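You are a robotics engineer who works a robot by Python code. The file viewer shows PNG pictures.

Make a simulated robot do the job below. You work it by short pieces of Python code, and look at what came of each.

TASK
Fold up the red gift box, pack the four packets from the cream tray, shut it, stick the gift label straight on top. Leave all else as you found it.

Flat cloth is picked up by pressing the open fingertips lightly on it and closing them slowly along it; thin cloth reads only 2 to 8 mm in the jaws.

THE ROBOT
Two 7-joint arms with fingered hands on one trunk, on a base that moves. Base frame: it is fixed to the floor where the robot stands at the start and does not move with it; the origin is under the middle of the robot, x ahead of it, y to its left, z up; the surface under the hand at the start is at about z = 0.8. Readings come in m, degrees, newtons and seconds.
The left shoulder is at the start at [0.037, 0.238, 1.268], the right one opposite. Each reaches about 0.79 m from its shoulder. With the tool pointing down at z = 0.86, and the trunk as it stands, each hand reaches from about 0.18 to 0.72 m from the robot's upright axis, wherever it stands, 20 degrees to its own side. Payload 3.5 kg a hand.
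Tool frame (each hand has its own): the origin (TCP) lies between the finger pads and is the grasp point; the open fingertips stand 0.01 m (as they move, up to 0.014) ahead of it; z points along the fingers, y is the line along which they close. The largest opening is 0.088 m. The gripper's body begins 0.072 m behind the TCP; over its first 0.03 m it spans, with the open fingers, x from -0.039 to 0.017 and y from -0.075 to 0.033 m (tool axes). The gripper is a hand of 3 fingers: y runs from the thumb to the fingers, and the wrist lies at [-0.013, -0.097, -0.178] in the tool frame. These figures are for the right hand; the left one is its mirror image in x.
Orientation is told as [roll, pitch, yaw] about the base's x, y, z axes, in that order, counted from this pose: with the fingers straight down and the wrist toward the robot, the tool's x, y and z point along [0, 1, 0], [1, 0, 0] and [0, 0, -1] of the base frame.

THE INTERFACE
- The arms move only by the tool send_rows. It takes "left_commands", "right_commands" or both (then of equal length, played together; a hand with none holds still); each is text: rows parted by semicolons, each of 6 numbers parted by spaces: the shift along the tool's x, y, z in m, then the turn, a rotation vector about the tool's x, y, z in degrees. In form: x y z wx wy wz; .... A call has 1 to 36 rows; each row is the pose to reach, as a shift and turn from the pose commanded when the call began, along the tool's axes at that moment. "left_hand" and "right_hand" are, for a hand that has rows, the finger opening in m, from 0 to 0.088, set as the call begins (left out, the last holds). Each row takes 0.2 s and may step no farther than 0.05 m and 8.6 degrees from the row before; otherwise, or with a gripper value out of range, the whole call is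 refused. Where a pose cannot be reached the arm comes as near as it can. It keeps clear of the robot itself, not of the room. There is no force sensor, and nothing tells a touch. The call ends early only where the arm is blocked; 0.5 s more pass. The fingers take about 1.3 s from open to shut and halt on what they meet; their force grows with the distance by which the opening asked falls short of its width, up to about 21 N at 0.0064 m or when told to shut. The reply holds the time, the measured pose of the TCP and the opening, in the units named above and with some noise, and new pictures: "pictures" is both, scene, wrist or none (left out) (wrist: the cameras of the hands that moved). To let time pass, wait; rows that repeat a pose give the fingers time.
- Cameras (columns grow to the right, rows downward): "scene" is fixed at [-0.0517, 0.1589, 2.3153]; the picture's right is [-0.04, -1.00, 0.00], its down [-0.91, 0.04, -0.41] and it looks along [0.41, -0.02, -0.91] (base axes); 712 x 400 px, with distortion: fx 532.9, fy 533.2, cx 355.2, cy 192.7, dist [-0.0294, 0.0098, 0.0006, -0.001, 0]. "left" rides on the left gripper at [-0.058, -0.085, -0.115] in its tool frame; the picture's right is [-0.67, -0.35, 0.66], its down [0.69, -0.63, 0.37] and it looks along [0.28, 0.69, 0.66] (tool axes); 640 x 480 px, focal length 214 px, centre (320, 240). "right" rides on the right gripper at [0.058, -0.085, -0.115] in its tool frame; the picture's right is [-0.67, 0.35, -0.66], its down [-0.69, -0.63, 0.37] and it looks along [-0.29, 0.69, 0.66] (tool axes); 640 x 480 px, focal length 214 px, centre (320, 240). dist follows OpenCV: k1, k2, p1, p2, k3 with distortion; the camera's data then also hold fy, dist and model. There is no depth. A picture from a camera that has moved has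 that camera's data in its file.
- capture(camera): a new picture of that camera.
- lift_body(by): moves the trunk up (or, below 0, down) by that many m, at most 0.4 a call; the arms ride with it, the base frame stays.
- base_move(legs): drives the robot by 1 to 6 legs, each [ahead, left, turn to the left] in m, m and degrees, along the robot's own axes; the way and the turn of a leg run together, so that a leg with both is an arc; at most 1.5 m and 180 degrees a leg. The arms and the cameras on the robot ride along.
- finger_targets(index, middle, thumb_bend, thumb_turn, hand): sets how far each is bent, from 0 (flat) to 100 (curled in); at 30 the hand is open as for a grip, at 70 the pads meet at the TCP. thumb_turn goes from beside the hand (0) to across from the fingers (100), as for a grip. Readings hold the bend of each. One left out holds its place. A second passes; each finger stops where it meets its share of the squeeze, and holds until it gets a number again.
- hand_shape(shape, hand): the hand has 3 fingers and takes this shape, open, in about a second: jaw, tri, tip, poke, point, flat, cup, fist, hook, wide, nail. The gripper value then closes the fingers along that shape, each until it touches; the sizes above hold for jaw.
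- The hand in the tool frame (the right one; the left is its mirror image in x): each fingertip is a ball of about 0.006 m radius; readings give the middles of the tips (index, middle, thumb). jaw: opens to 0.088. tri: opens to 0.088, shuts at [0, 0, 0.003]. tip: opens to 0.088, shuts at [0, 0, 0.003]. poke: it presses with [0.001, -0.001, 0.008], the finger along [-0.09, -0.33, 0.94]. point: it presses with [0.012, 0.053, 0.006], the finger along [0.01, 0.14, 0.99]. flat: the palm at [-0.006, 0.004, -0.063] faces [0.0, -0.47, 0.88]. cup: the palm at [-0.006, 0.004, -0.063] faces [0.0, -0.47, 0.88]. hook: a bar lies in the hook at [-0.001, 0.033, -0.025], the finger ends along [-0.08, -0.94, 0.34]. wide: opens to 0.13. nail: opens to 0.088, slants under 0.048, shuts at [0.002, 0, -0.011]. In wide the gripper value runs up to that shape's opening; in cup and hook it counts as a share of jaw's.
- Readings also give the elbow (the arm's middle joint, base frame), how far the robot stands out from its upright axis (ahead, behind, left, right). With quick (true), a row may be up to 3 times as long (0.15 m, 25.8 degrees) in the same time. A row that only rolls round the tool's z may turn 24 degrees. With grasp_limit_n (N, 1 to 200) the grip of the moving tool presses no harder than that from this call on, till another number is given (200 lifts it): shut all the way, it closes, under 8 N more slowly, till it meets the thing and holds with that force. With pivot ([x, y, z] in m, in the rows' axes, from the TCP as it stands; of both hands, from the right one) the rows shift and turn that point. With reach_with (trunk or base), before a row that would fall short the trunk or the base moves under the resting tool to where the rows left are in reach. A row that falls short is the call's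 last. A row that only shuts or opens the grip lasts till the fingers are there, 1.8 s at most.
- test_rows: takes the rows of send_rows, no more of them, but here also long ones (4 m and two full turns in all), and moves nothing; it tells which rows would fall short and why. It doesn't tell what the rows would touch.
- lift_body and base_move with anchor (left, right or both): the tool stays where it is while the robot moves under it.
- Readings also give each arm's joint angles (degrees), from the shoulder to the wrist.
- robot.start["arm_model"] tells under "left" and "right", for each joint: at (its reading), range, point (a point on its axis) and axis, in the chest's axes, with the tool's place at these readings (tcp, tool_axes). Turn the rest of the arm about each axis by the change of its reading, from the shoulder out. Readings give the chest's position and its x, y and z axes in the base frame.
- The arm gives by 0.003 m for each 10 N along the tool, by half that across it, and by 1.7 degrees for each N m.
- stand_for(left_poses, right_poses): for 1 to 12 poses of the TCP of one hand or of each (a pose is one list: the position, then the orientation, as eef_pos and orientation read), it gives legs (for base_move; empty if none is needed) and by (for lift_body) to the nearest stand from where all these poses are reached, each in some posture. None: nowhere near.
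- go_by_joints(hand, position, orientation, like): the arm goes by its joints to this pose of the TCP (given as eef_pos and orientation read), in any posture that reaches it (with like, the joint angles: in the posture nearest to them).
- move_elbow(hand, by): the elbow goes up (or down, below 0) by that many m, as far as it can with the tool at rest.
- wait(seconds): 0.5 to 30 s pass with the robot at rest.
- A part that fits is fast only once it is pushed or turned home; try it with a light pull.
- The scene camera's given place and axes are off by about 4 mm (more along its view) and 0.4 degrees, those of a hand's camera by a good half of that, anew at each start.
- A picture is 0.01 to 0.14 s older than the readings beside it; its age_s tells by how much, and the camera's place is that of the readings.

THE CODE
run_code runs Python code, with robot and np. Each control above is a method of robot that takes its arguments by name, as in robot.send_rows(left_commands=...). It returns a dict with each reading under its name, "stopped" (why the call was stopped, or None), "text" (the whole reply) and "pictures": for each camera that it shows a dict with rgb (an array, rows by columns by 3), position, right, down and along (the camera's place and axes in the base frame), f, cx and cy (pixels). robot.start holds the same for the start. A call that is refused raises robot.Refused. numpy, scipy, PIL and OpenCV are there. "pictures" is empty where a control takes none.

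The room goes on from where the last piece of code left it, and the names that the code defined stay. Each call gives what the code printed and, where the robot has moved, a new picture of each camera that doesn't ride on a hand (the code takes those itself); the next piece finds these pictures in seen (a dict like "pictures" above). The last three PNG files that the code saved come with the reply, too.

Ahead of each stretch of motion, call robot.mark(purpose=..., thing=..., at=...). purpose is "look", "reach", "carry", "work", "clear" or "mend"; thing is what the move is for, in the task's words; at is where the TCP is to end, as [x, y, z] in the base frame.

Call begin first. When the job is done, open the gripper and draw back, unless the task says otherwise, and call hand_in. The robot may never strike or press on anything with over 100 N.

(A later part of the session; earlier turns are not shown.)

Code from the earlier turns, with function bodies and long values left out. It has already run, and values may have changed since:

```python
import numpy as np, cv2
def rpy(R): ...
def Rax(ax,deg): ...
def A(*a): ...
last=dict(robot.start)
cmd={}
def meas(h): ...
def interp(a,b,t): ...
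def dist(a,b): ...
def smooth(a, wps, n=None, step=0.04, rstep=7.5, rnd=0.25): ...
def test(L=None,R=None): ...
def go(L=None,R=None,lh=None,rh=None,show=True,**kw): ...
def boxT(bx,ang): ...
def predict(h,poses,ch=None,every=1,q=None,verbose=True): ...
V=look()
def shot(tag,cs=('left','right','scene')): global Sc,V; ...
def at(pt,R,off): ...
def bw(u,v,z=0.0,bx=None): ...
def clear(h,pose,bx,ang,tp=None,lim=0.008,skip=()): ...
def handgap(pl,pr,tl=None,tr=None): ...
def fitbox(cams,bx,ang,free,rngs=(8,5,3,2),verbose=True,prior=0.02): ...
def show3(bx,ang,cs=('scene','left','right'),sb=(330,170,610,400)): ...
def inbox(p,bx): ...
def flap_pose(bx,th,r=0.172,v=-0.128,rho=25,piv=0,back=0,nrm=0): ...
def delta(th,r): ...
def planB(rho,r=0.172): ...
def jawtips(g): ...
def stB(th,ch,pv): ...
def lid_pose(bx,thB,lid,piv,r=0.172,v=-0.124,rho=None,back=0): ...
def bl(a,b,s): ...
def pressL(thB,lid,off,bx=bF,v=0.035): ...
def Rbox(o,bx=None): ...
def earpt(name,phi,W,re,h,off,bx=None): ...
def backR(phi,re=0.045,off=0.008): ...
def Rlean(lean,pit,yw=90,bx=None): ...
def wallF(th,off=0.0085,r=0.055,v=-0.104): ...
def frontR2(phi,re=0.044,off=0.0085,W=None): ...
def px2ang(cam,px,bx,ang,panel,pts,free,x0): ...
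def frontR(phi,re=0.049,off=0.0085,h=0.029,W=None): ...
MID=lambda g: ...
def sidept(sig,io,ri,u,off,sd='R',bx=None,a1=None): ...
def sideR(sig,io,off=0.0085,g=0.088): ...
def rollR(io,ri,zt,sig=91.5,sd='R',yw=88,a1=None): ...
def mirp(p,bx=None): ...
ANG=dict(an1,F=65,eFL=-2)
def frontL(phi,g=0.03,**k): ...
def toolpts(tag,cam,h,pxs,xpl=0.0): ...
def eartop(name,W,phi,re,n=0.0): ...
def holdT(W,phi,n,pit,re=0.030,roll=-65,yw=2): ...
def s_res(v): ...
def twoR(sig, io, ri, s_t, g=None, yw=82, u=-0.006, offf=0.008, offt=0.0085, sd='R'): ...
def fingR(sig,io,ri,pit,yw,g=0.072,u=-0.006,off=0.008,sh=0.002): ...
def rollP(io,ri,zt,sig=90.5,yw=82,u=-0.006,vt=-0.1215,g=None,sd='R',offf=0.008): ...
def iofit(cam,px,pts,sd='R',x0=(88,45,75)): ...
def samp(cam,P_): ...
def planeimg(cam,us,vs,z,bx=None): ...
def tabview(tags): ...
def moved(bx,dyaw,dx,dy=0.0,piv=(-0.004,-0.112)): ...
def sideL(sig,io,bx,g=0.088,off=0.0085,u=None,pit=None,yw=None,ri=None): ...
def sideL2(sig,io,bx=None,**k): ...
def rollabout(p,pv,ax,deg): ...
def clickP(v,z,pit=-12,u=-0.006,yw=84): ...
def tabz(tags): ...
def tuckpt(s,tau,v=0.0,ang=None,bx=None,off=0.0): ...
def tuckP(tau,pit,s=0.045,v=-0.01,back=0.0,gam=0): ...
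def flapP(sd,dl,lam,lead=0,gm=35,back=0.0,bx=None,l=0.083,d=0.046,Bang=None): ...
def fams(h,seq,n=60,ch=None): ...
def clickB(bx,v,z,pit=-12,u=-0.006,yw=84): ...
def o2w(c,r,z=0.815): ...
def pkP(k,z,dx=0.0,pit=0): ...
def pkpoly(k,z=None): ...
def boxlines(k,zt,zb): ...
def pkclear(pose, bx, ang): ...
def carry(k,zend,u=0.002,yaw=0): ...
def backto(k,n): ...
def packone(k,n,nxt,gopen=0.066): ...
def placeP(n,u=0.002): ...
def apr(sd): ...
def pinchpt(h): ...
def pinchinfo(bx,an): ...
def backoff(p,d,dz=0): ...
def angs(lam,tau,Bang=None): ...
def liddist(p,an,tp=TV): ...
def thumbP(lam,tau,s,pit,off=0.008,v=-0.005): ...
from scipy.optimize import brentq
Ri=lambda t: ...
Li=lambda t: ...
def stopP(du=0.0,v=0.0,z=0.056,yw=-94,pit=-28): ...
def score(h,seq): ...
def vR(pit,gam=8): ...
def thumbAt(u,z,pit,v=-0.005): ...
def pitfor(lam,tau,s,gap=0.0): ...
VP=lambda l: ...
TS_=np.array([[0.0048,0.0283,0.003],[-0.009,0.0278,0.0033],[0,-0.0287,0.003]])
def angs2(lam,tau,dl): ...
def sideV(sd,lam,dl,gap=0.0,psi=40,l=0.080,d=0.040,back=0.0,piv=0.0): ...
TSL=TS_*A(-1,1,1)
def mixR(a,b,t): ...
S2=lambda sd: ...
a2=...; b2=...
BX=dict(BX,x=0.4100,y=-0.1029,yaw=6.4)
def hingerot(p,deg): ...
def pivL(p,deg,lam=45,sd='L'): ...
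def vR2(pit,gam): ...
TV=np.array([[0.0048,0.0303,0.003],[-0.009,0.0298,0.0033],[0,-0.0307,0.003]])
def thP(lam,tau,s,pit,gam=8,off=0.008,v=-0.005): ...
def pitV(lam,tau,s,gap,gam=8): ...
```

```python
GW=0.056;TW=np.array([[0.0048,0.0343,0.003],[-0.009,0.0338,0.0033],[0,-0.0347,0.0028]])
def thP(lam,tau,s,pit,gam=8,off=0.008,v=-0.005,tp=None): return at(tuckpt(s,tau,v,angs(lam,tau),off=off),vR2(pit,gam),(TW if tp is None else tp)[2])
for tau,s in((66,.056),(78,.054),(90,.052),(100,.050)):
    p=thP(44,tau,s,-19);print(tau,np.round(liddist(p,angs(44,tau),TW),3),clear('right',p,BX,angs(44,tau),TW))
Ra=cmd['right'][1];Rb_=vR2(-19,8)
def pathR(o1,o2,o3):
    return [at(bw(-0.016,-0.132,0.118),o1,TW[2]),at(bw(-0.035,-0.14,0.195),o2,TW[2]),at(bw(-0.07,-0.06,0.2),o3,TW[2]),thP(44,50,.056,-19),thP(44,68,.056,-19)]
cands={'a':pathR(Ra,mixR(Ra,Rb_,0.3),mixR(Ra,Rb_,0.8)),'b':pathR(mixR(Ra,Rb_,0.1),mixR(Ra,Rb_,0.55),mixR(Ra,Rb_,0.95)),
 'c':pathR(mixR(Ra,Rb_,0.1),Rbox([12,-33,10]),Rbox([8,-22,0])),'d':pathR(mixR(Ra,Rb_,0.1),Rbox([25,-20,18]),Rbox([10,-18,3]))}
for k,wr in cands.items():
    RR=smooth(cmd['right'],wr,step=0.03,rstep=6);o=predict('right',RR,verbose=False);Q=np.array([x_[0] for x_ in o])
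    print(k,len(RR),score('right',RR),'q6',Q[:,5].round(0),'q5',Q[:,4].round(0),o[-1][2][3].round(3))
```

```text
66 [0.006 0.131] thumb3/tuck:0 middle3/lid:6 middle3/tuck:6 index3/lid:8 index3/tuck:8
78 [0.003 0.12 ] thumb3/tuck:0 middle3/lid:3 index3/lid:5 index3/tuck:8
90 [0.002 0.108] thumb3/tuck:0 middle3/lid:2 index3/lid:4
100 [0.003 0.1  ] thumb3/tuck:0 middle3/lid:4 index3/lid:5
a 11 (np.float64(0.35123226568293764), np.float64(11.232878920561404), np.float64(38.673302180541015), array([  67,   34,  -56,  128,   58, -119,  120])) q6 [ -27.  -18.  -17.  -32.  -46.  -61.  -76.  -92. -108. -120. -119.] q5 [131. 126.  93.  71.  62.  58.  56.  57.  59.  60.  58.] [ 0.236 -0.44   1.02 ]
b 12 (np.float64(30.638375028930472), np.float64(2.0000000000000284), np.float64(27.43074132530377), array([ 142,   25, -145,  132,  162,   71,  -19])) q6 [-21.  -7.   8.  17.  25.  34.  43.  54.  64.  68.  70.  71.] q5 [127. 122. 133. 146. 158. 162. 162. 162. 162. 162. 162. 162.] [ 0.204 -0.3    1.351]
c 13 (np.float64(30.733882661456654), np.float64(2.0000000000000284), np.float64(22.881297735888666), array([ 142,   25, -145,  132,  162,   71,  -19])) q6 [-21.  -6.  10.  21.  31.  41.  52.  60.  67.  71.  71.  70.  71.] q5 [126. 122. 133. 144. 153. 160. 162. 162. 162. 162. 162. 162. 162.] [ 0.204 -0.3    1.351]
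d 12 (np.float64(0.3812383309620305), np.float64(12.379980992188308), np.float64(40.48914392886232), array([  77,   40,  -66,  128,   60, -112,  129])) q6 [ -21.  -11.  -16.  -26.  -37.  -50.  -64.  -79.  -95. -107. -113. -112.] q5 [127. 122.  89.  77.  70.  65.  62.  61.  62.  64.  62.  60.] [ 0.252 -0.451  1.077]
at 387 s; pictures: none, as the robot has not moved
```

```python
print(rpy(Rax('z',-BX['yaw'])@Ra),rpy(Rax('z',-BX['yaw'])@Rb_))
cands={'e':pathR(Rbox([22,-31,38]),Rbox([15,-17,35]),Rbox([10,-16,12])),'f':pathR(Rbox([22,-31,38]),Rbox([15,-20,28]),Rbox([9,-18,8])),'g':pathR(Rbox([24,-33,38]),Rbox([18,-20,38]),Rbox([10,-18,16])),'h':pathR(Rbox([20,-31,38]),Rbox([10,-20,32]),Rbox([8,-18,10]))}
for k,wr in cands.items():
    RR=smooth(cmd['right'],wr,step=0.03,rstep=6);o=predict('right',RR,verbose=False);Q=np.array([x_[0] for x_ in o])
    print(k,len(RR),score('right',RR),'q6',Q[:,5].round(0),'q5',Q[:,4].round(0),o[-1][2][3].round(3))
    print([clear('right',p,BX,angs2(44,60,88.5),TW) for p in RR])
```

```text
[ 24.7839 -37.3346  37.9196] [  8. -19.   0.]
e 12 (np.float64(0.10666697931442513), np.float64(13.449941419695875), np.float64(22.339648726299057), array([  85,   42,  -74,  128,   60, -108,  134])) q6 [ -24.  -22.  -22.  -28.  -36.  -46.  -57.  -69.  -82.  -95. -108. -108.] q5 [127. 121. 110.  97.  83.  73.  67.  63.  62.  62.  63.  60.] [ 0.258 -0.452  1.117]
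['thumb3/dR:8', '', '', '', '', '', '', '', '', '', 'thumb3/tuck:5', 'thumb3/tuck:-7 middle3/lid:5 middle3/tuck:5 index3/lid:7 index3/tuck:7']
f 12 (np.float64(0.20658514889706103), np.float64(12.688097161768098), np.float64(25.6114888523145), array([  81,   41,  -70,  128,   60, -110,  131])) q6 [ -24.  -19.  -18.  -26.  -37.  -48.  -61.  -74.  -88. -102. -111. -110.] q5 [127. 120. 101.  83.  73.  67.  63.  61.  62.  63.  63.  60.] [ 0.255 -0.452  1.095]
['thumb3/dR:8', '', '', '', '', '', '', '', '', '', 'thumb3/tuck:4', 'thumb3/tuck:-7 middle3/lid:5 middle3/tuck:5 index3/lid:7 index3/tuck:7']
g 12 (np.float64(0.12581477467384772), np.float64(13.002821186751703), np.float64(25.20802928068325), array([  81,   41,  -70,  128,   60, -110,  131])) q6 [ -26.  -25.  -26.  -29.  -37.  -48.  -60.  -73.  -86.  -98. -110. -110.] q5 [129. 125. 116.  98.  80.  69.  64.  61.  60.  61.  63.  60.] [ 0.256 -0.452  1.098]
['', '', '', '', '', '', '', '', '', '', 'thumb3/tuck:5', 'thumb3/tuck:-7 middle3/lid:5 middle3/tuck:5 index3/lid:7 index3/tuck:7']
h 12 (np.float64(0.21469516630395902), np.float64(12.877735364098498), np.float64(27.470182262287246), array([  80,   41,  -69,  128,   60, -111,  130])) q6 [ -22.  -18.  -19.  -28.  -39.  -50.  -62.  -75.  -88. -101. -111. -111.] q5 [126. 118.  96.  82.  74.  68.  64.  62.  62.  63.  63.  60.] [ 0.254 -0.452  1.09 ]
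['thumb3/dR:6', '', '', '', '', '', '', '', '', '', 'thumb3/tuck:5', 'thumb3/tuck:-7 middle3/lid:5 middle3/tuck:5 index3/lid:7 index3/tuck:7']
at 387 s; pictures: none, as the robot has not moved
```

```python
wr=pathR(Rbox([24,-33,38]),Rbox([17,-18,37]),Rbox([10,-17,14]))
RR=smooth(cmd['right'],wr,step=0.03,rstep=6)
LL=[pivL(hingerot(cmd['left'],1.3),7,43),pivL(hingerot(cmd['left'],2.5),12,44.5)]
print(score('right',RR),[round(handgap(LL[-1],p,TSL,TW)[0],3) for p in RR])
robot.mark(purpose='reach',thing='tuck flap of the red gift box',at=[float(v_) for v_ in RR[-1][0]])
go(LL,RR,rh=GW)
shot('j3');show3(BX,angs2(44,68,89),sb=(340,150,560,310))
```

```text
(np.float64(0.1084967614037301), np.float64(13.338084398058925), np.float64(23.917200699041505), array([  83,   42,  -72,  128,   60, -109,  133])) [np.float64(0.147), np.float64(0.156), np.float64(0.16), np.float64(0.16), np.float64(0.153), np.float64(0.143), np.float64(0.132), np.float64(0.12), np.float64(0.107), np.float64(0.092), np.float64(0.076), np.float64(0.07)]
t 390.3 stopped None
left [ 0.4041 -0.0081  0.9282] [-15.8 -33.  -45.2] err mm [ 1.2 -1.2 -0.4] 0.4deg gap 0.0434 [50.0, 50.0, 50.0, 100.0] q [64.8, 72.8, -72.7, 113.4, -42.0, 2.7, 131.8] elb [0.1471, 0.3661, 1.1086]
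right [ 0.3654 -0.114   0.9753] [  7.9 -18.9   6.4] err mm [ 0.8 -0.6  1. ] 0.1deg gap 0.0558 [45.0, 45.0, 44.0, 99.0] q [94.1, 44.3, -82.2, 129.1, 61.6, -102.7, 139.2] elb [0.263, -0.4493, 1.1614]
  | left joints allow a turn about the tool's z of: [280.0, -90.0] / right joints allow a turn about the tool's z of: [20.0, -190.0]
at 390 s; pictures: scene, a.png, l.png, r.png
```

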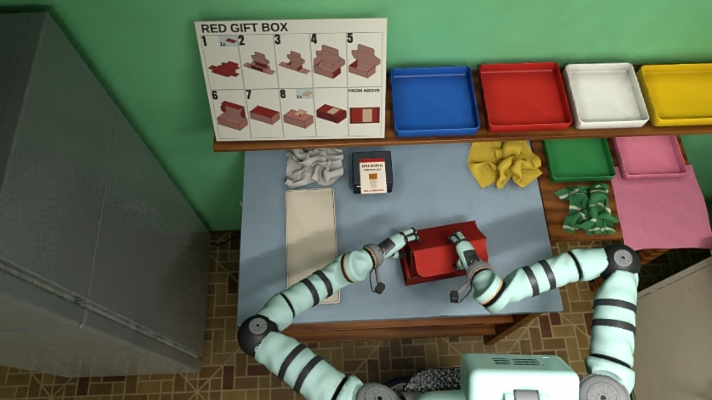

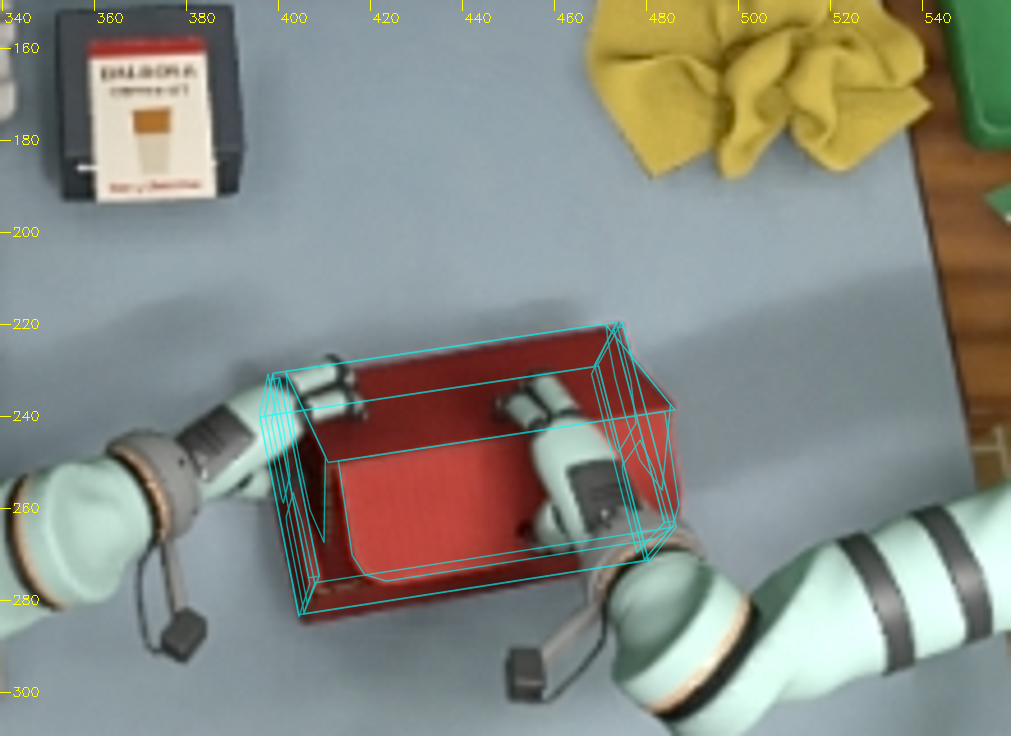

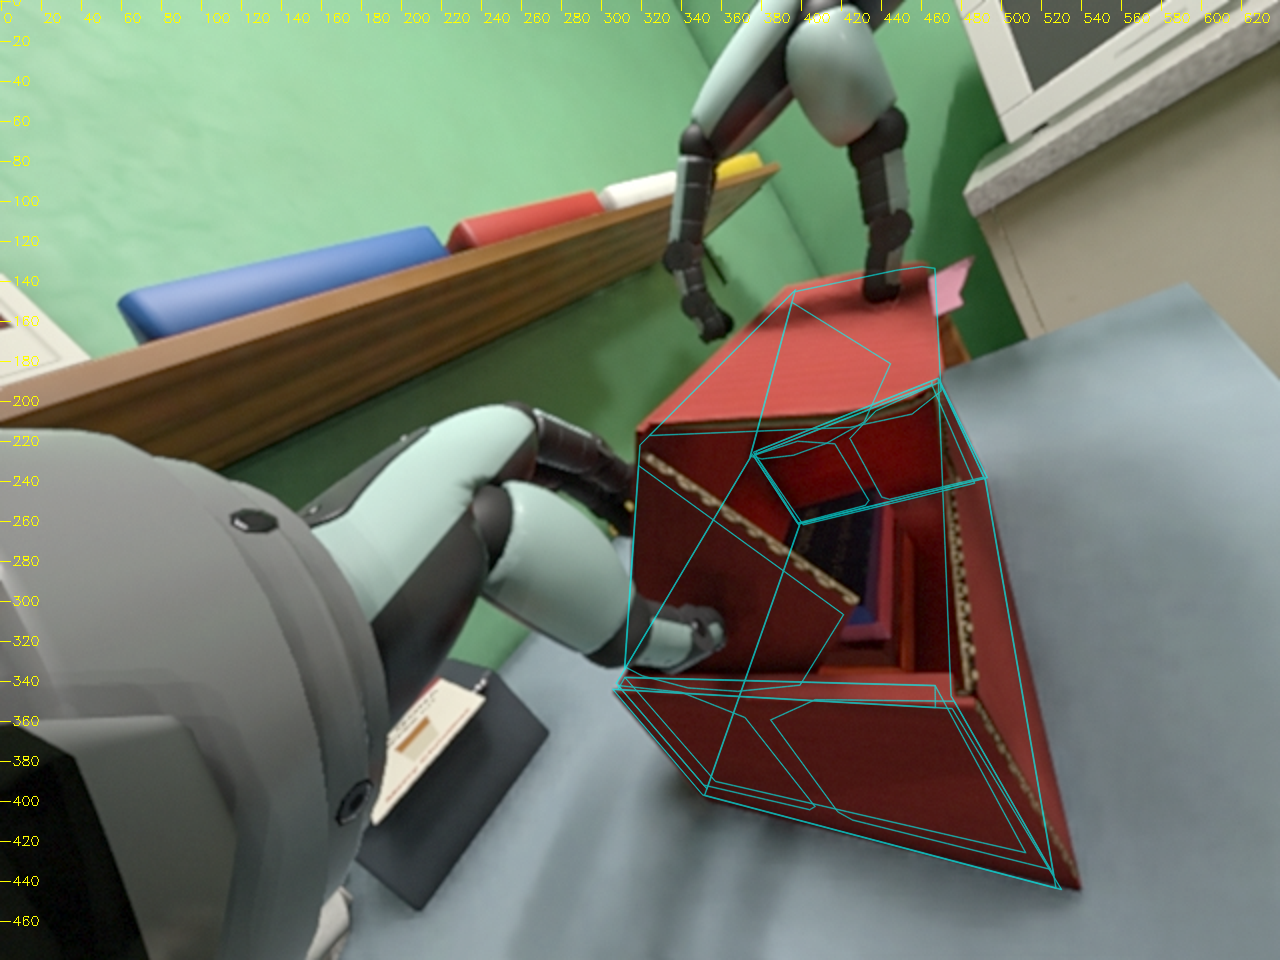

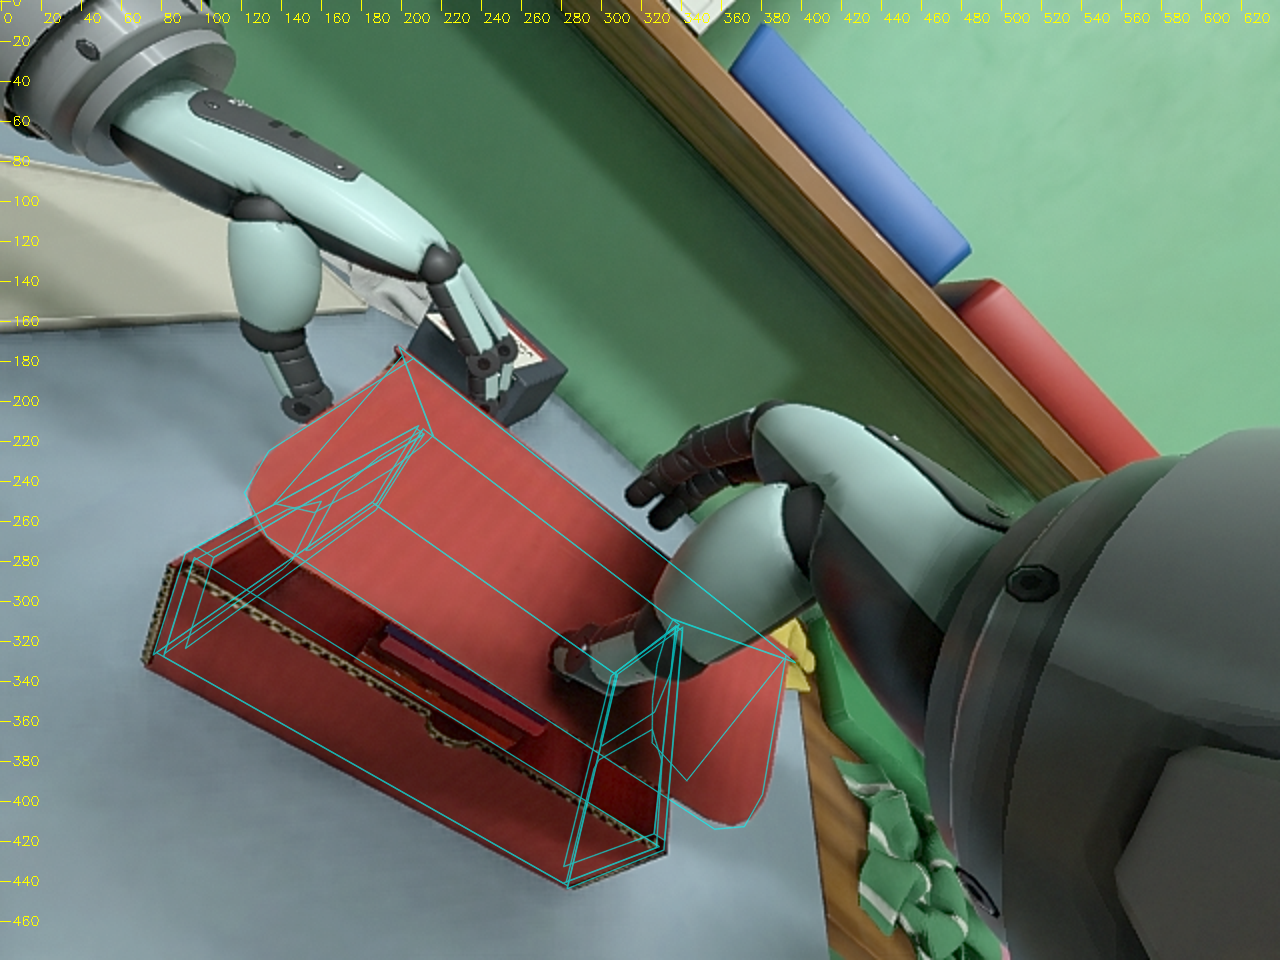

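```python
b2,a2=fitbox([V['left'],V['right'],V['scene']],dict(BX,x=0.406,yaw=7),angs2(42,68,89),['x','y','yaw','lid','tuck','B','F'],rngs=(6,4,3,2))
print('lam',a2['lid']+a2['B']-90)
for c in('left','right'):
    fitbox([V[c],V['scene']],b2,a2,['x','y','yaw','lid','tuck'],rngs=(4,3,2))
th=meas('right')[0]+meas('right')[1]@A(*last['right_fingertips'][2]);T_=boxT(b2,a2)['tuck'];print('thumb in tuck',T_[0].T@(th-T_[1])-A(0.2755,0,0), last['right_fingertips'])
show3(b2,a2,sb=(340,150,560,310))
```

```text
fit {'x': 0.4072, 'y': -0.1029, 'z': 0.8017, 'yaw': 7.9} {'B': 90.8, 'lid': 40.8, 'F': 89.1, 'eBR': 90.0, 'eFR': 90.0, 'eBL': 90.0, 'eFL': 90.0, 'SR': 90.0, 'spR': 90.0, 'IR': 90.0, 'SL': 90.0, 'spL': 90.0, 'IL': 90.0, 'tuck': 72.2, 'dL': 89.0, 'dR': 89.0} n [191, 128, 169] med 0.42
lam 41.6067582260398
fit {'x': 0.4074, 'y': -0.1029, 'z': 0.8017, 'yaw': 7.9} {'B': 90.8, 'lid': 40.4, 'F': 89.1, 'eBR': 90.0, 'eFR': 90.0, 'eBL': 90.0, 'eFL': 90.0, 'SR': 90.0, 'spR': 90.0, 'IR': 90.0, 'SL': 90.0, 'spL': 90.0, 'IL': 90.0, 'tuck': 71.2, 'dL': 89.0, 'dR': 89.0} n [197, 169] med 0.33
fit {'x': 0.4066, 'y': -0.1033, 'z': 0.8017, 'yaw': 7.6} {'B': 90.8, 'lid': 41.4, 'F': 89.1, 'eBR': 90.0, 'eFR': 90.0, 'eBL': 90.0, 'eFL': 90.0, 'SR': 90.0, 'spR': 90.0, 'IR': 90.0, 'SL': 90.0, 'spL': 90.0, 'IL': 90.0, 'tuck': 72.8, 'dL': 89.0, 'dR': 89.0} n [122, 168] med 0.24
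thumb in tuck [ 0.0557 -0.0044 -0.006 ] [[0.0052, 0.0336, 0.0034], [-0.0086, 0.0334, 0.003], [-0.0004, -0.0351, 0.0034]]
at 390 s; pictures: a.png, l.png, r.png
```

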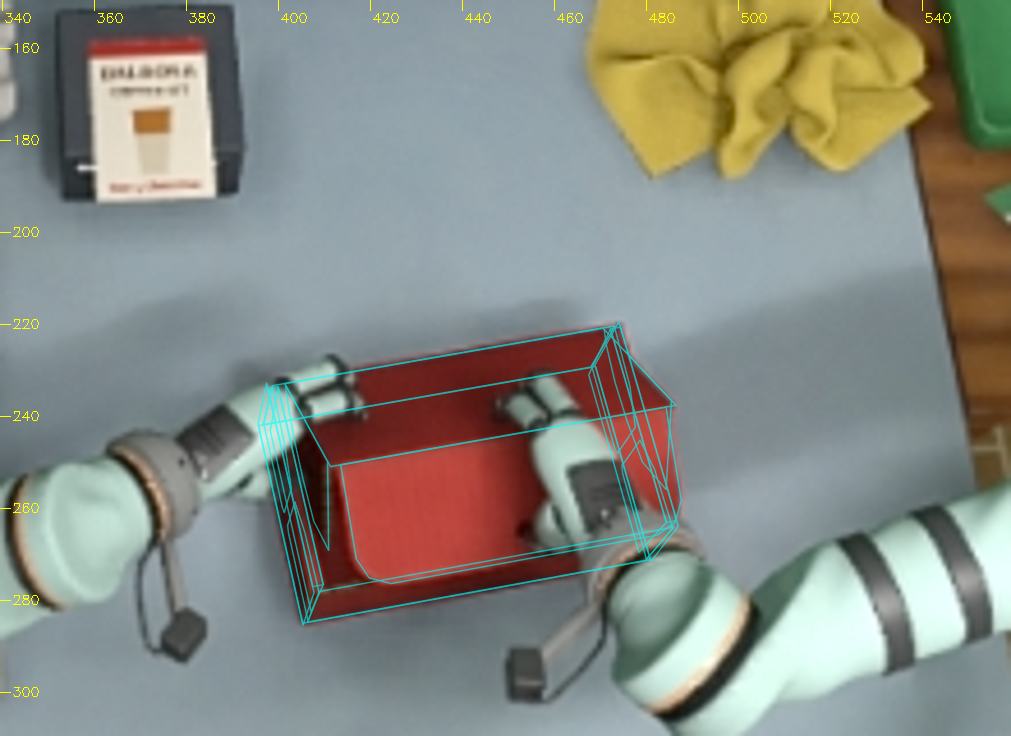

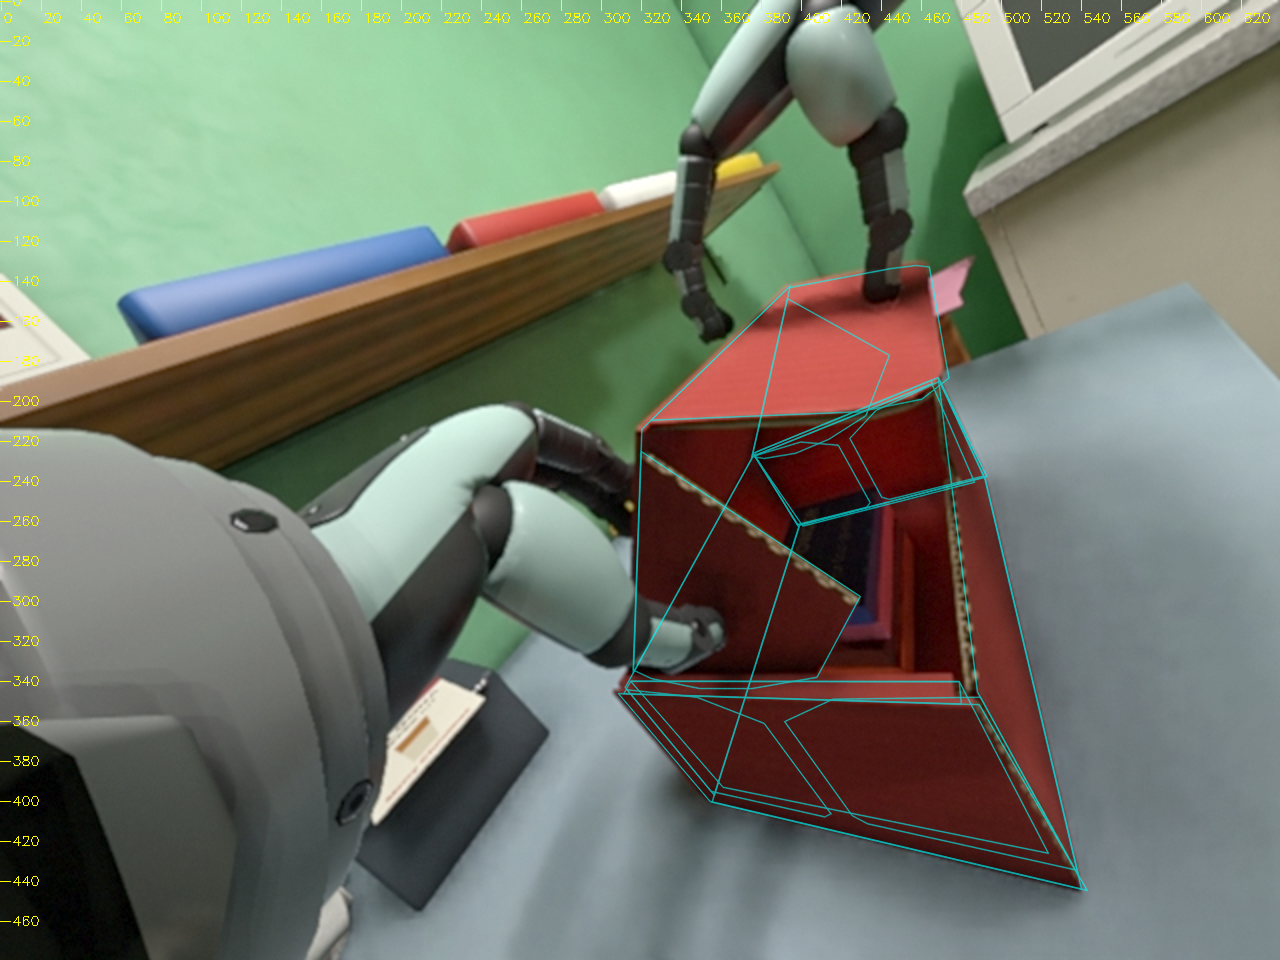

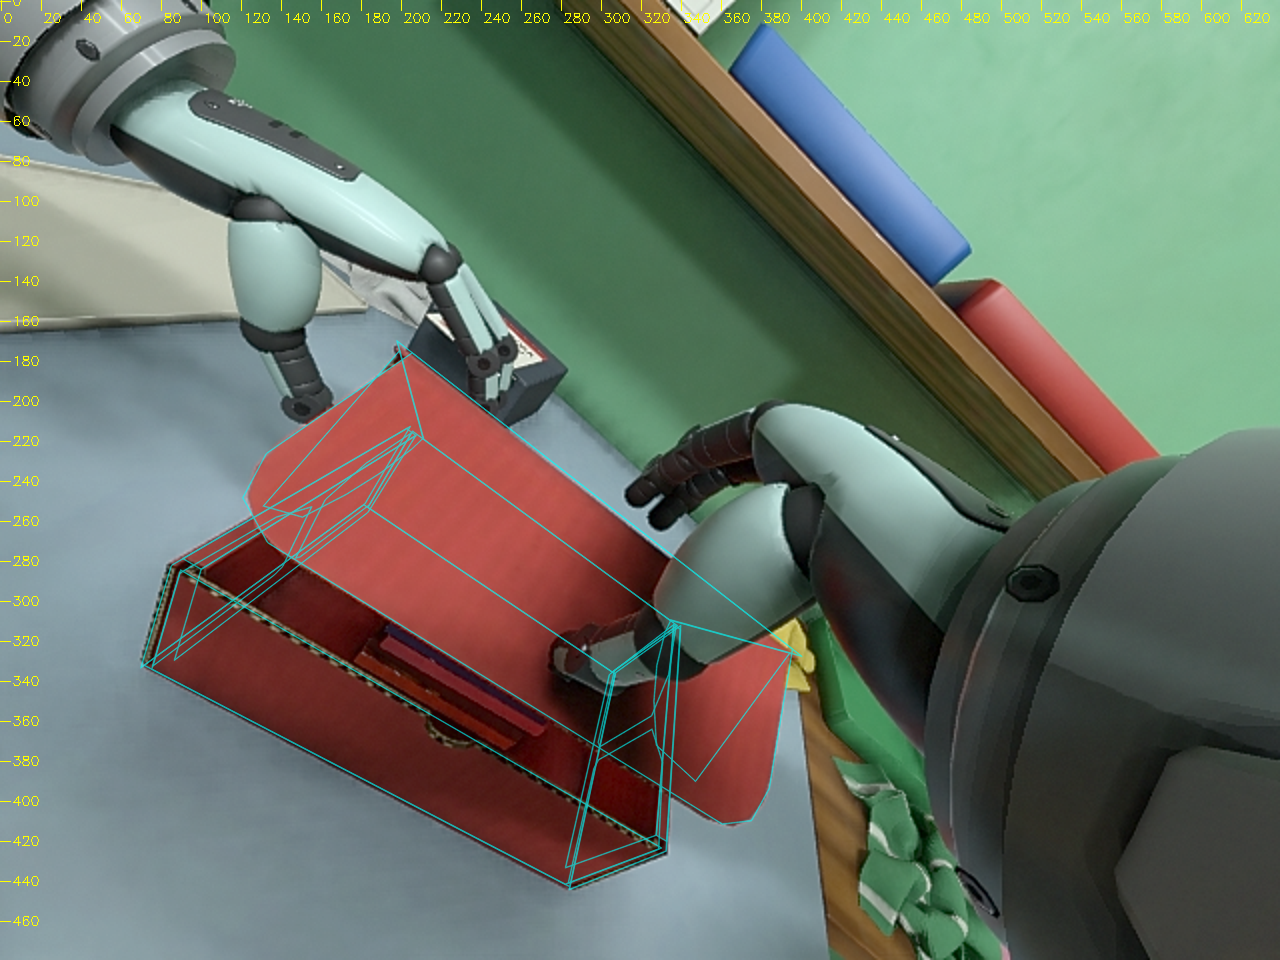

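```python
BX=dict(BX,x=0.4070,y=-0.1030,yaw=7.7);ANG.update(B=89.5,F=89.1)
an=angs2(42,70,89)
def stop2(o,du=0.002,v=-0.015,z=0.062): return at(bw(0.0745+du,v,z),Rbox(o),TSL[0])
for o in([0,-28,-94],[0,-28,-90],[0,-28,-85],[0,-20,-90],[-5,-28,-85],[5,-28,-85],[10,-28,-85],[0,-35,-90]):
    p=stop2(o);print(o,clear('left',p,BX,an,TSL,lim=0.012),'|',[inbox(p[0]+p[1]@t,BX).round(3).tolist() for t in TSL],round(dist(p,cmd['left'])[1]))
```

```text
[0, -28, -94] index2/lid:-1 index2/B:0 index3/B:1 index3/lid:1 thumb1/B:2 thumb1/lid:2 thumb2/B:6 thumb2/lid:6 thumb3/B:9 index1/lid:10 thumb3/lid:11 | [[0.076, -0.015, 0.062], [0.09, -0.016, 0.062], [0.085, 0.035, 0.035]] 36
[0, -28, -90] thumb1/B:-3 thumb1/lid:-3 index2/B:0 index2/lid:0 index3/B:1 index3/lid:1 thumb2/B:1 thumb2/lid:1 thumb3/B:4 thumb3/lid:6 index1/lid:10 | [[0.076, -0.015, 0.062], [0.09, -0.015, 0.062], [0.081, 0.035, 0.035]] 32
[0, -28, -85] thumb1/B:-9 thumb1/lid:-9 thumb2/B:-6 thumb2/lid:-6 thumb3/B:-2 index2/B:0 index2/lid:0 index3/B:1 index3/lid:1 thumb3/lid:2 index1/lid:9 | [[0.076, -0.015, 0.062], [0.09, -0.013, 0.062], [0.077, 0.036, 0.035]] 28
[0, -20, -90] index2/lid:-1 index2/B:0 index3/B:1 index3/lid:1 thumb2/B:1 thumb2/lid:1 thumb1/B:3 thumb1/lid:3 thumb3/B:4 thumb3/lid:4 index1/lid:10 | [[0.076, -0.015, 0.062], [0.09, -0.015, 0.062], [0.081, 0.039, 0.043]] 35
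[-5, -28, -85] thumb1/B:-5 thumb1/lid:-5 thumb2/B:-2 thumb2/lid:-1 index2/B:1 index2/lid:1 index3/B:2 index3/lid:2 thumb3/B:2 thumb3/lid:4 index1/lid:12 | [[0.076, -0.015, 0.062], [0.09, -0.014, 0.06], [0.077, 0.035, 0.035]] 28
[5, -28, -85] thumb1/lid:-12 thumb1/B:-11 thumb2/B:-10 thumb2/lid:-9 thumb3/B:-5 index2/B:-2 index2/lid:-2 index3/B:0 index3/lid:0 thumb3/lid:0 flange/dL:7 flange/lid:7 index1/lid:7 palm/dL:11 palm/lid:11 | [[0.076, -0.015, 0.062], [0.09, -0.013, 0.063], [0.077, 0.036, 0.036]] 28
[10, -28, -85] thumb1/lid:-15 thumb1/B:-9 thumb2/B:-9 thumb2/lid:-9 thumb3/B:-7 index2/B:-3 index2/lid:-3 index3/B:-2 index3/lid:-2 flange/dL:-1 flange/lid:-1 thumb3/lid:0 index1/lid:4 palm/lid:4 palm/dL:5 cam/dL:9 | [[0.076, -0.015, 0.062], [0.09, -0.012, 0.064], [0.077, 0.036, 0.036]] 29
[0, -35, -90] thumb1/B:-4 thumb1/lid:-4 index2/B:0 index2/lid:0 index3/B:1 index3/lid:1 thumb2/B:1 thumb2/lid:2 thumb3/B:5 index1/lid:9 flange/SL:11 | [[0.076, -0.015, 0.062], [0.09, -0.015, 0.061], [0.081, 0.032, 0.029]] 31
at 390 s; pictures: none, as the robot has not moved
```

```python
pS=stop2([-3,-26,-91],du=0.003,v=-0.018);print(clear('left',pS,BX,an,TSL))
La=cmd['left'][1];Lb=pS[1]
wl=[at(bw(0.06,0.092,0.152),mixR(La,Lb,0.2),TSL[0]),at(bw(0.108,0.062,0.115),mixR(La,Lb,0.75),TSL[0]),at(bw(0.094,-0.012,0.066),Lb,TSL[0]),pS]
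LL=smooth(cmd['left'],wl,step=0.033,rstep=7)
print(len(LL),score('left',LL))
for a,b in zip([cmd['left']]+LL,LL):
    m=interp(a,b,0.5);print(inbox(b[0],BX).round(3),clear('left',m,BX,an,TSL),'|',clear('left',b,BX,an,TSL),round(handgap(b,cmd['right'],TSL,TW)[0],3))
F1=[thP(43.5,74,.055,-19),thP(44.5,82,.0535,-19),thP(45,92,.052,-19.5),thP(45,102,.050,-20)]
print([np.round(dist(a,b),3) for a,b in zip([cmd['right']]+F1,F1)],score('right',F1))
print([clear('right',p,BX,angs(l_,t_),TW) for p,l_,t_ in zip(F1,(43.5,44.5,45,45),(74,82,92,102))])
print(test(LL,[cmd['right']]*(len(LL)-1)+F1))
```

```text
index2/B:1 index2/lid:1 index3/lid:2 index3/B:3 thumb1/B:3 thumb1/lid:3 thumb2/B:6 thumb2/lid:6
8 (np.float64(0.05829191185026712), np.float64(36.736348634532334), np.float64(15.120267157701536), array([ 73,  36, -69,  55, -52,  59,  81]))
[0.026 0.104 0.131] index3/lid:7 thumb3/dL:7 |  0.082
[0.055 0.11  0.132]  |  0.101
[0.078 0.104 0.123]  |  0.11
[0.096 0.091 0.109]  |  0.114
[0.105 0.067 0.09 ]  |  0.112
[0.103 0.041 0.073]  |  0.105
[0.095 0.015 0.056]  |  0.097
[0.083 0.009 0.052] index2/B:8 index2/lid:8 | index2/B:1 index2/lid:1 index3/lid:2 index3/B:3 thumb1/B:3 thumb1/lid:3 thumb2/B:6 thumb2/lid:6 0.089
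[array([0.004, 1.3  ]), array([0.009, 0.   ]), array([0.009, 0.5  ]), array([0.009, 0.5  ])] (np.float64(0.01019786049581437), np.float64(15.31160987310571), np.float64(3.0033377556992775), array([ 90,  44, -85, 125,  52, -96, 135]))
['thumb3/tuck:0 middle3/lid:4 index3/lid:5 index3/tuck:6 middle3/tuck:6', 'thumb3/tuck:0 middle3/lid:2 index3/lid:4', 'thumb3/tuck:0 middle3/lid:2 index3/lid:3', 'thumb3/tuck:0 middle3/lid:4 index3/lid:5']
every row is in reach
left fingertips at the last pose, as now bent (base frame): [[0.486, -0.111, 0.863], [0.5, -0.109, 0.863], [0.485, -0.059, 0.84]]
right fingertips at the last pose, as now bent (base frame): [[0.412, -0.102, 0.959], [0.414, -0.116, 0.957], [0.349, -0.116, 0.934]]
at 390 s; pictures: scene
```

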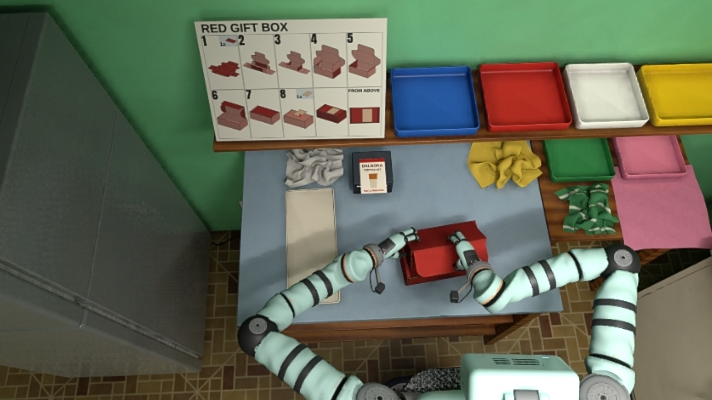

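```python
RR=[F1[0]]*(len(LL))+F1[1:]
robot.mark(purpose='work',thing='tuck flap of the red gift box',at=[float(v_) for v_ in RR[-1][0]])
go(LL,RR)
shot('j4')
b2,a2=fitbox([V['right'],V['scene']],dict(BX,x=0.409),angs2(46,98,89),['x','y','yaw','lid','tuck'],rngs=(6,4,3,2))
print('lam',a2['lid']+a2['B']-90)
def thumbin(b,a):
    m=meas('right');th=m[0]+m[1]@A(*last['right_fingertips'][2]);T_=boxT(b,a)['tuck'];Rl,tl=boxT(b,a)['lid']
    print('thumb in tuck',(T_[0].T@(th-T_[1])-A(0.2755,0,0)).round(4),'fingers in lid',[(Rl.T@(m[0]+m[1]@A(*t)-tl)-A(0.1445,0,0)).round(4).tolist() for t in last['right_fingertips'][:2]])
thumbin(b2,a2)
show3(b2,a2,sb=(340,150,560,310))
```

```text
t 393.7 stopped None
left [ 0.4891 -0.0829  0.8532] [ -3.  -26.2 -83.2] err mm [ 1.1  0.5 -0.6] 0.2deg gap 0.0437 [50.0, 50.0, 50.0, 100.0] q [71.7, 36.0, -66.9, 56.8, -54.5, 58.7, 82.8] elb [0.2425, 0.2142, 1.0429]
right [ 0.3799 -0.1124  0.9494] [  8.2 -20.    7.5] err mm [-0.3 -0.3  0.2] 0.2deg gap 0.0553 [45.0, 44.0, 45.0, 99.0] q [90.7, 43.5, -84.8, 125.6, 53.0, -97.3, 136.3] elb [0.2616, -0.4499, 1.1419]
  | left joints allow a turn about the tool's z of: [20.0, -30.0] / right joints allow a turn about the tool's z of: [30.0, -200.0]
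fit {'x': 0.406, 'y': -0.1035, 'z': 0.8017, 'yaw': 7.6} {'B': 89.5, 'lid': 44.0, 'F': 89.1, 'eBR': 90.0, 'eFR': 90.0, 'eBL': 90.0, 'eFL': 90.0, 'SR': 90.0, 'spR': 90.0, 'IR': 90.0, 'SL': 90.0, 'spL': 90.0, 'IL': 90.0, 'tuck': 101.0, 'dL': 89.0, 'dR': 89.0} n [124, 219] med 0.21
lam 43.52162248142872
thumb in tuck [ 0.0528 -0.0052 -0.0072] fingers in lid [[0.0996, 0.0002, -0.0095], [0.0978, -0.0134, -0.0081]]
at 394 s; pictures: scene, a.png, l.png, r.png
```

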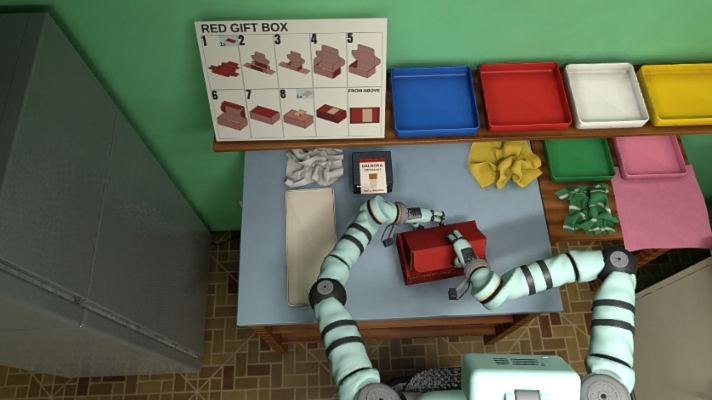

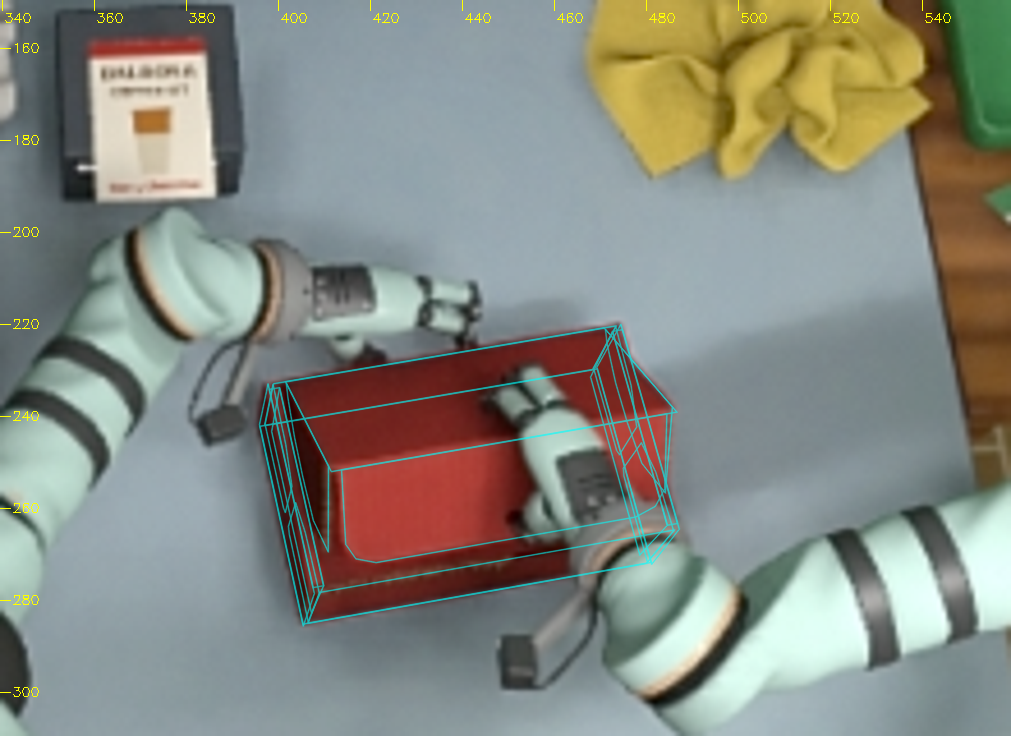

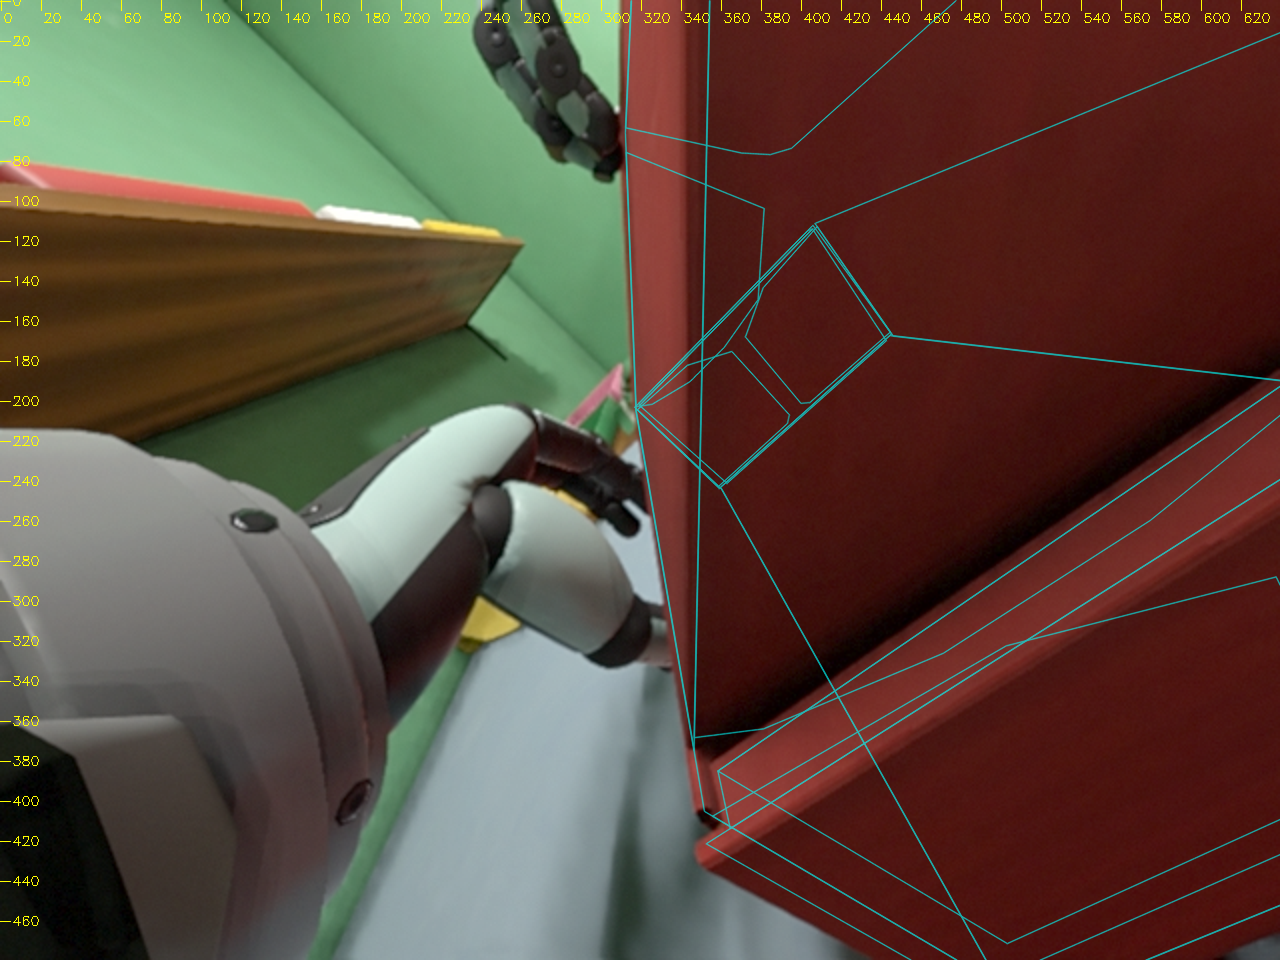

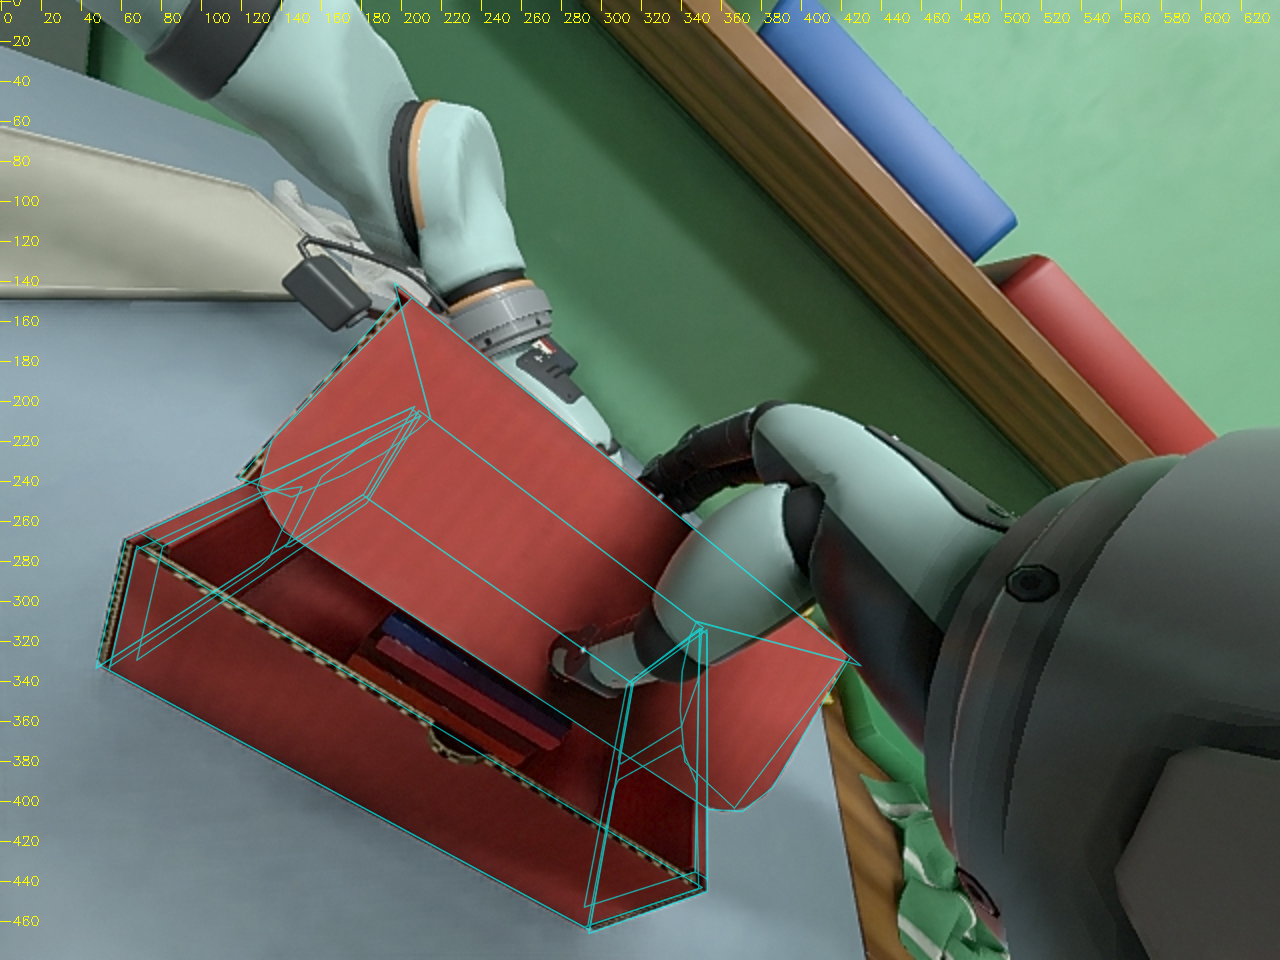

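```python
BX=dict(BX,x=0.4066,y=-0.1033,yaw=7.6)
GV=0.046;TV=np.array([[0.005,0.029,0.0032],[-0.0088,0.0286,0.0032],[-0.0002,-0.0298,0.0032]])
def pitV(lam,tau,s,gap):
    f=lambda p:liddist(thP(lam,tau,s,p,tp=TV),angs(lam,tau),TV)[0]-gap
    return brentq(f,-lam,-lam+70) if f(-lam)>0 else -lam
th0=pitV(46,120,.050,0.0)+46;print('theta',th0)
C2=[thP(45,111,.0515,-21.5,tp=TV)]+[thP(l_,120,.050,-l_+th0,tp=TV) for l_ in(46,51,56.5,62)]
print([np.round(dist(a,b),3) for a,b in zip([cmd['right']]+C2,C2)],score('right',C2))
for p,l_,t_ in zip(C2,(45,46,51,56.5,62),(111,120,120,120,120)): print(clear('right',p,BX,angs(l_,t_),TV),np.round(liddist(p,angs(l_,t_),TV),4),round(handgap(cmd['left'],p,TSL,TV)[0],3),inbox(tuckpt(0.072,t_-3,0,angs(l_,t_)),BX).round(4))
print(test(None,C2))
```

```text
theta 19.07763345682273
[array([0.007, 1.503]), array([0.006, 5.422]), array([0.009, 5.   ]), array([0.01, 5.5 ]), array([0.01, 5.5 ])] (np.float64(0.012878462192080461), np.float64(18.207638513343113), np.float64(7.9055764510721644), array([  79,   37,  -96,  124,   20, -112,  149]))
middle3/lid:-5 index3/lid:-3 thumb3/tuck:0 middle2/lid:7 [-0.0054  0.0956] 0.065 [-0.0581 -0.      0.1065]
middle3/lid:0 thumb3/tuck:0 index3/lid:2 [-0.      0.0927] 0.061 [-0.0481 -0.      0.1001]
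middle3/lid:0 thumb3/tuck:0 index3/lid:2 [-0.      0.0927] 0.065 [-0.0496 -0.      0.09  ]
middle3/lid:0 thumb3/tuck:0 index3/lid:2 [-0.      0.0927] 0.069 [-0.0502  0.      0.0788]
middle3/lid:0 thumb3/tuck:0 index3/lid:2 [-0.      0.0927] 0.073 [-0.0497  0.      0.0675]
every row is in reach
right fingertips at the last pose, as now bent (base frame): [[0.398, -0.104, 0.935], [0.402, -0.118, 0.933], [0.349, -0.116, 0.888]]
at 394 s; pictures: scene
```

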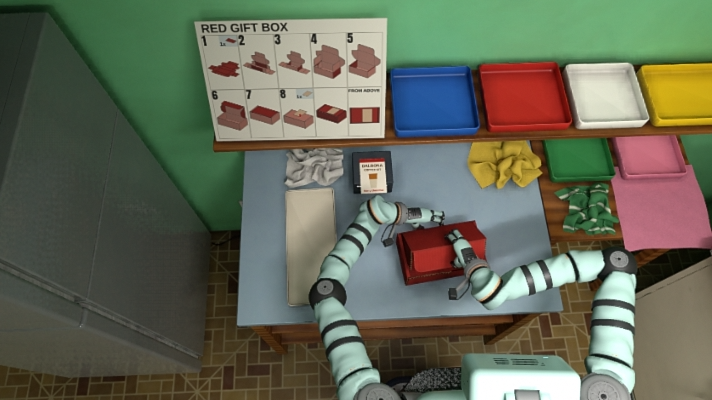

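```python
C2=[thP(45,118,.0505,-24,tp=TV)]+[thP(l_,120,.050,-l_+th0+1,tp=TV) for l_ in(48,53,58,62)]
robot.mark(purpose='work',thing='lid of the red gift box',at=[float(v_) for v_ in C2[-1][0]])
go(None,C2,rh=GV)
shot('j5')
b2,a2=fitbox([V['right'],V['scene']],BX,angs2(62,118,89),['x','y','yaw','lid','tuck'],rngs=(6,4,3,2))
print('lam',a2['lid']+a2['B']-90);thumbin(b2,a2)
show3(b2,a2,sb=(340,150,560,310))
```

```text
t 395.2 stopped None
left [ 0.4889 -0.0828  0.8533] [ -3.  -26.2 -83.2] err mm [ 0.9  0.6 -0.5] 0.2deg gap 0.0437 [50.0, 50.0, 50.0, 100.0] q [71.7, 35.8, -66.9, 56.5, -54.5, 58.8, 82.5] elb [0.2426, 0.2146, 1.0431]
right [ 0.373  -0.1135  0.9158] [  8.  -42.    7.4] err mm [ 0.1 -0.4  2.6] 0.2deg gap 0.0464 [49.0, 48.0, 49.0, 100.0] q [78.0, 37.9, -94.3, 125.5, 20.2, -111.7, 147.3] elb [0.2497, -0.4421, 1.0626]
  | right joints allow a turn about the tool's z of: [80.0, -120.0]
fit {'x': 0.4072, 'y': -0.1028, 'z': 0.8017, 'yaw': 7.3} {'B': 89.5, 'lid': 60.5, 'F': 89.1, 'eBR': 90.0, 'eFR': 90.0, 'eBL': 90.0, 'eFL': 90.0, 'SR': 90.0, 'spR': 90.0, 'IR': 90.0, 'SL': 90.0, 'spL': 90.0, 'IL': 90.0, 'tuck': 112.1, 'dL': 89.0, 'dR': 89.0} n [89, 247] med 0.28
lam 59.992460330174
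thumb in tuck [ 0.052  -0.0052 -0.0017] fingers in lid [[0.0958, -0.0011, -0.0075], [0.0945, -0.0147, -0.0072]]
at 395 s; pictures: scene, a.png, l.png, r.png
```

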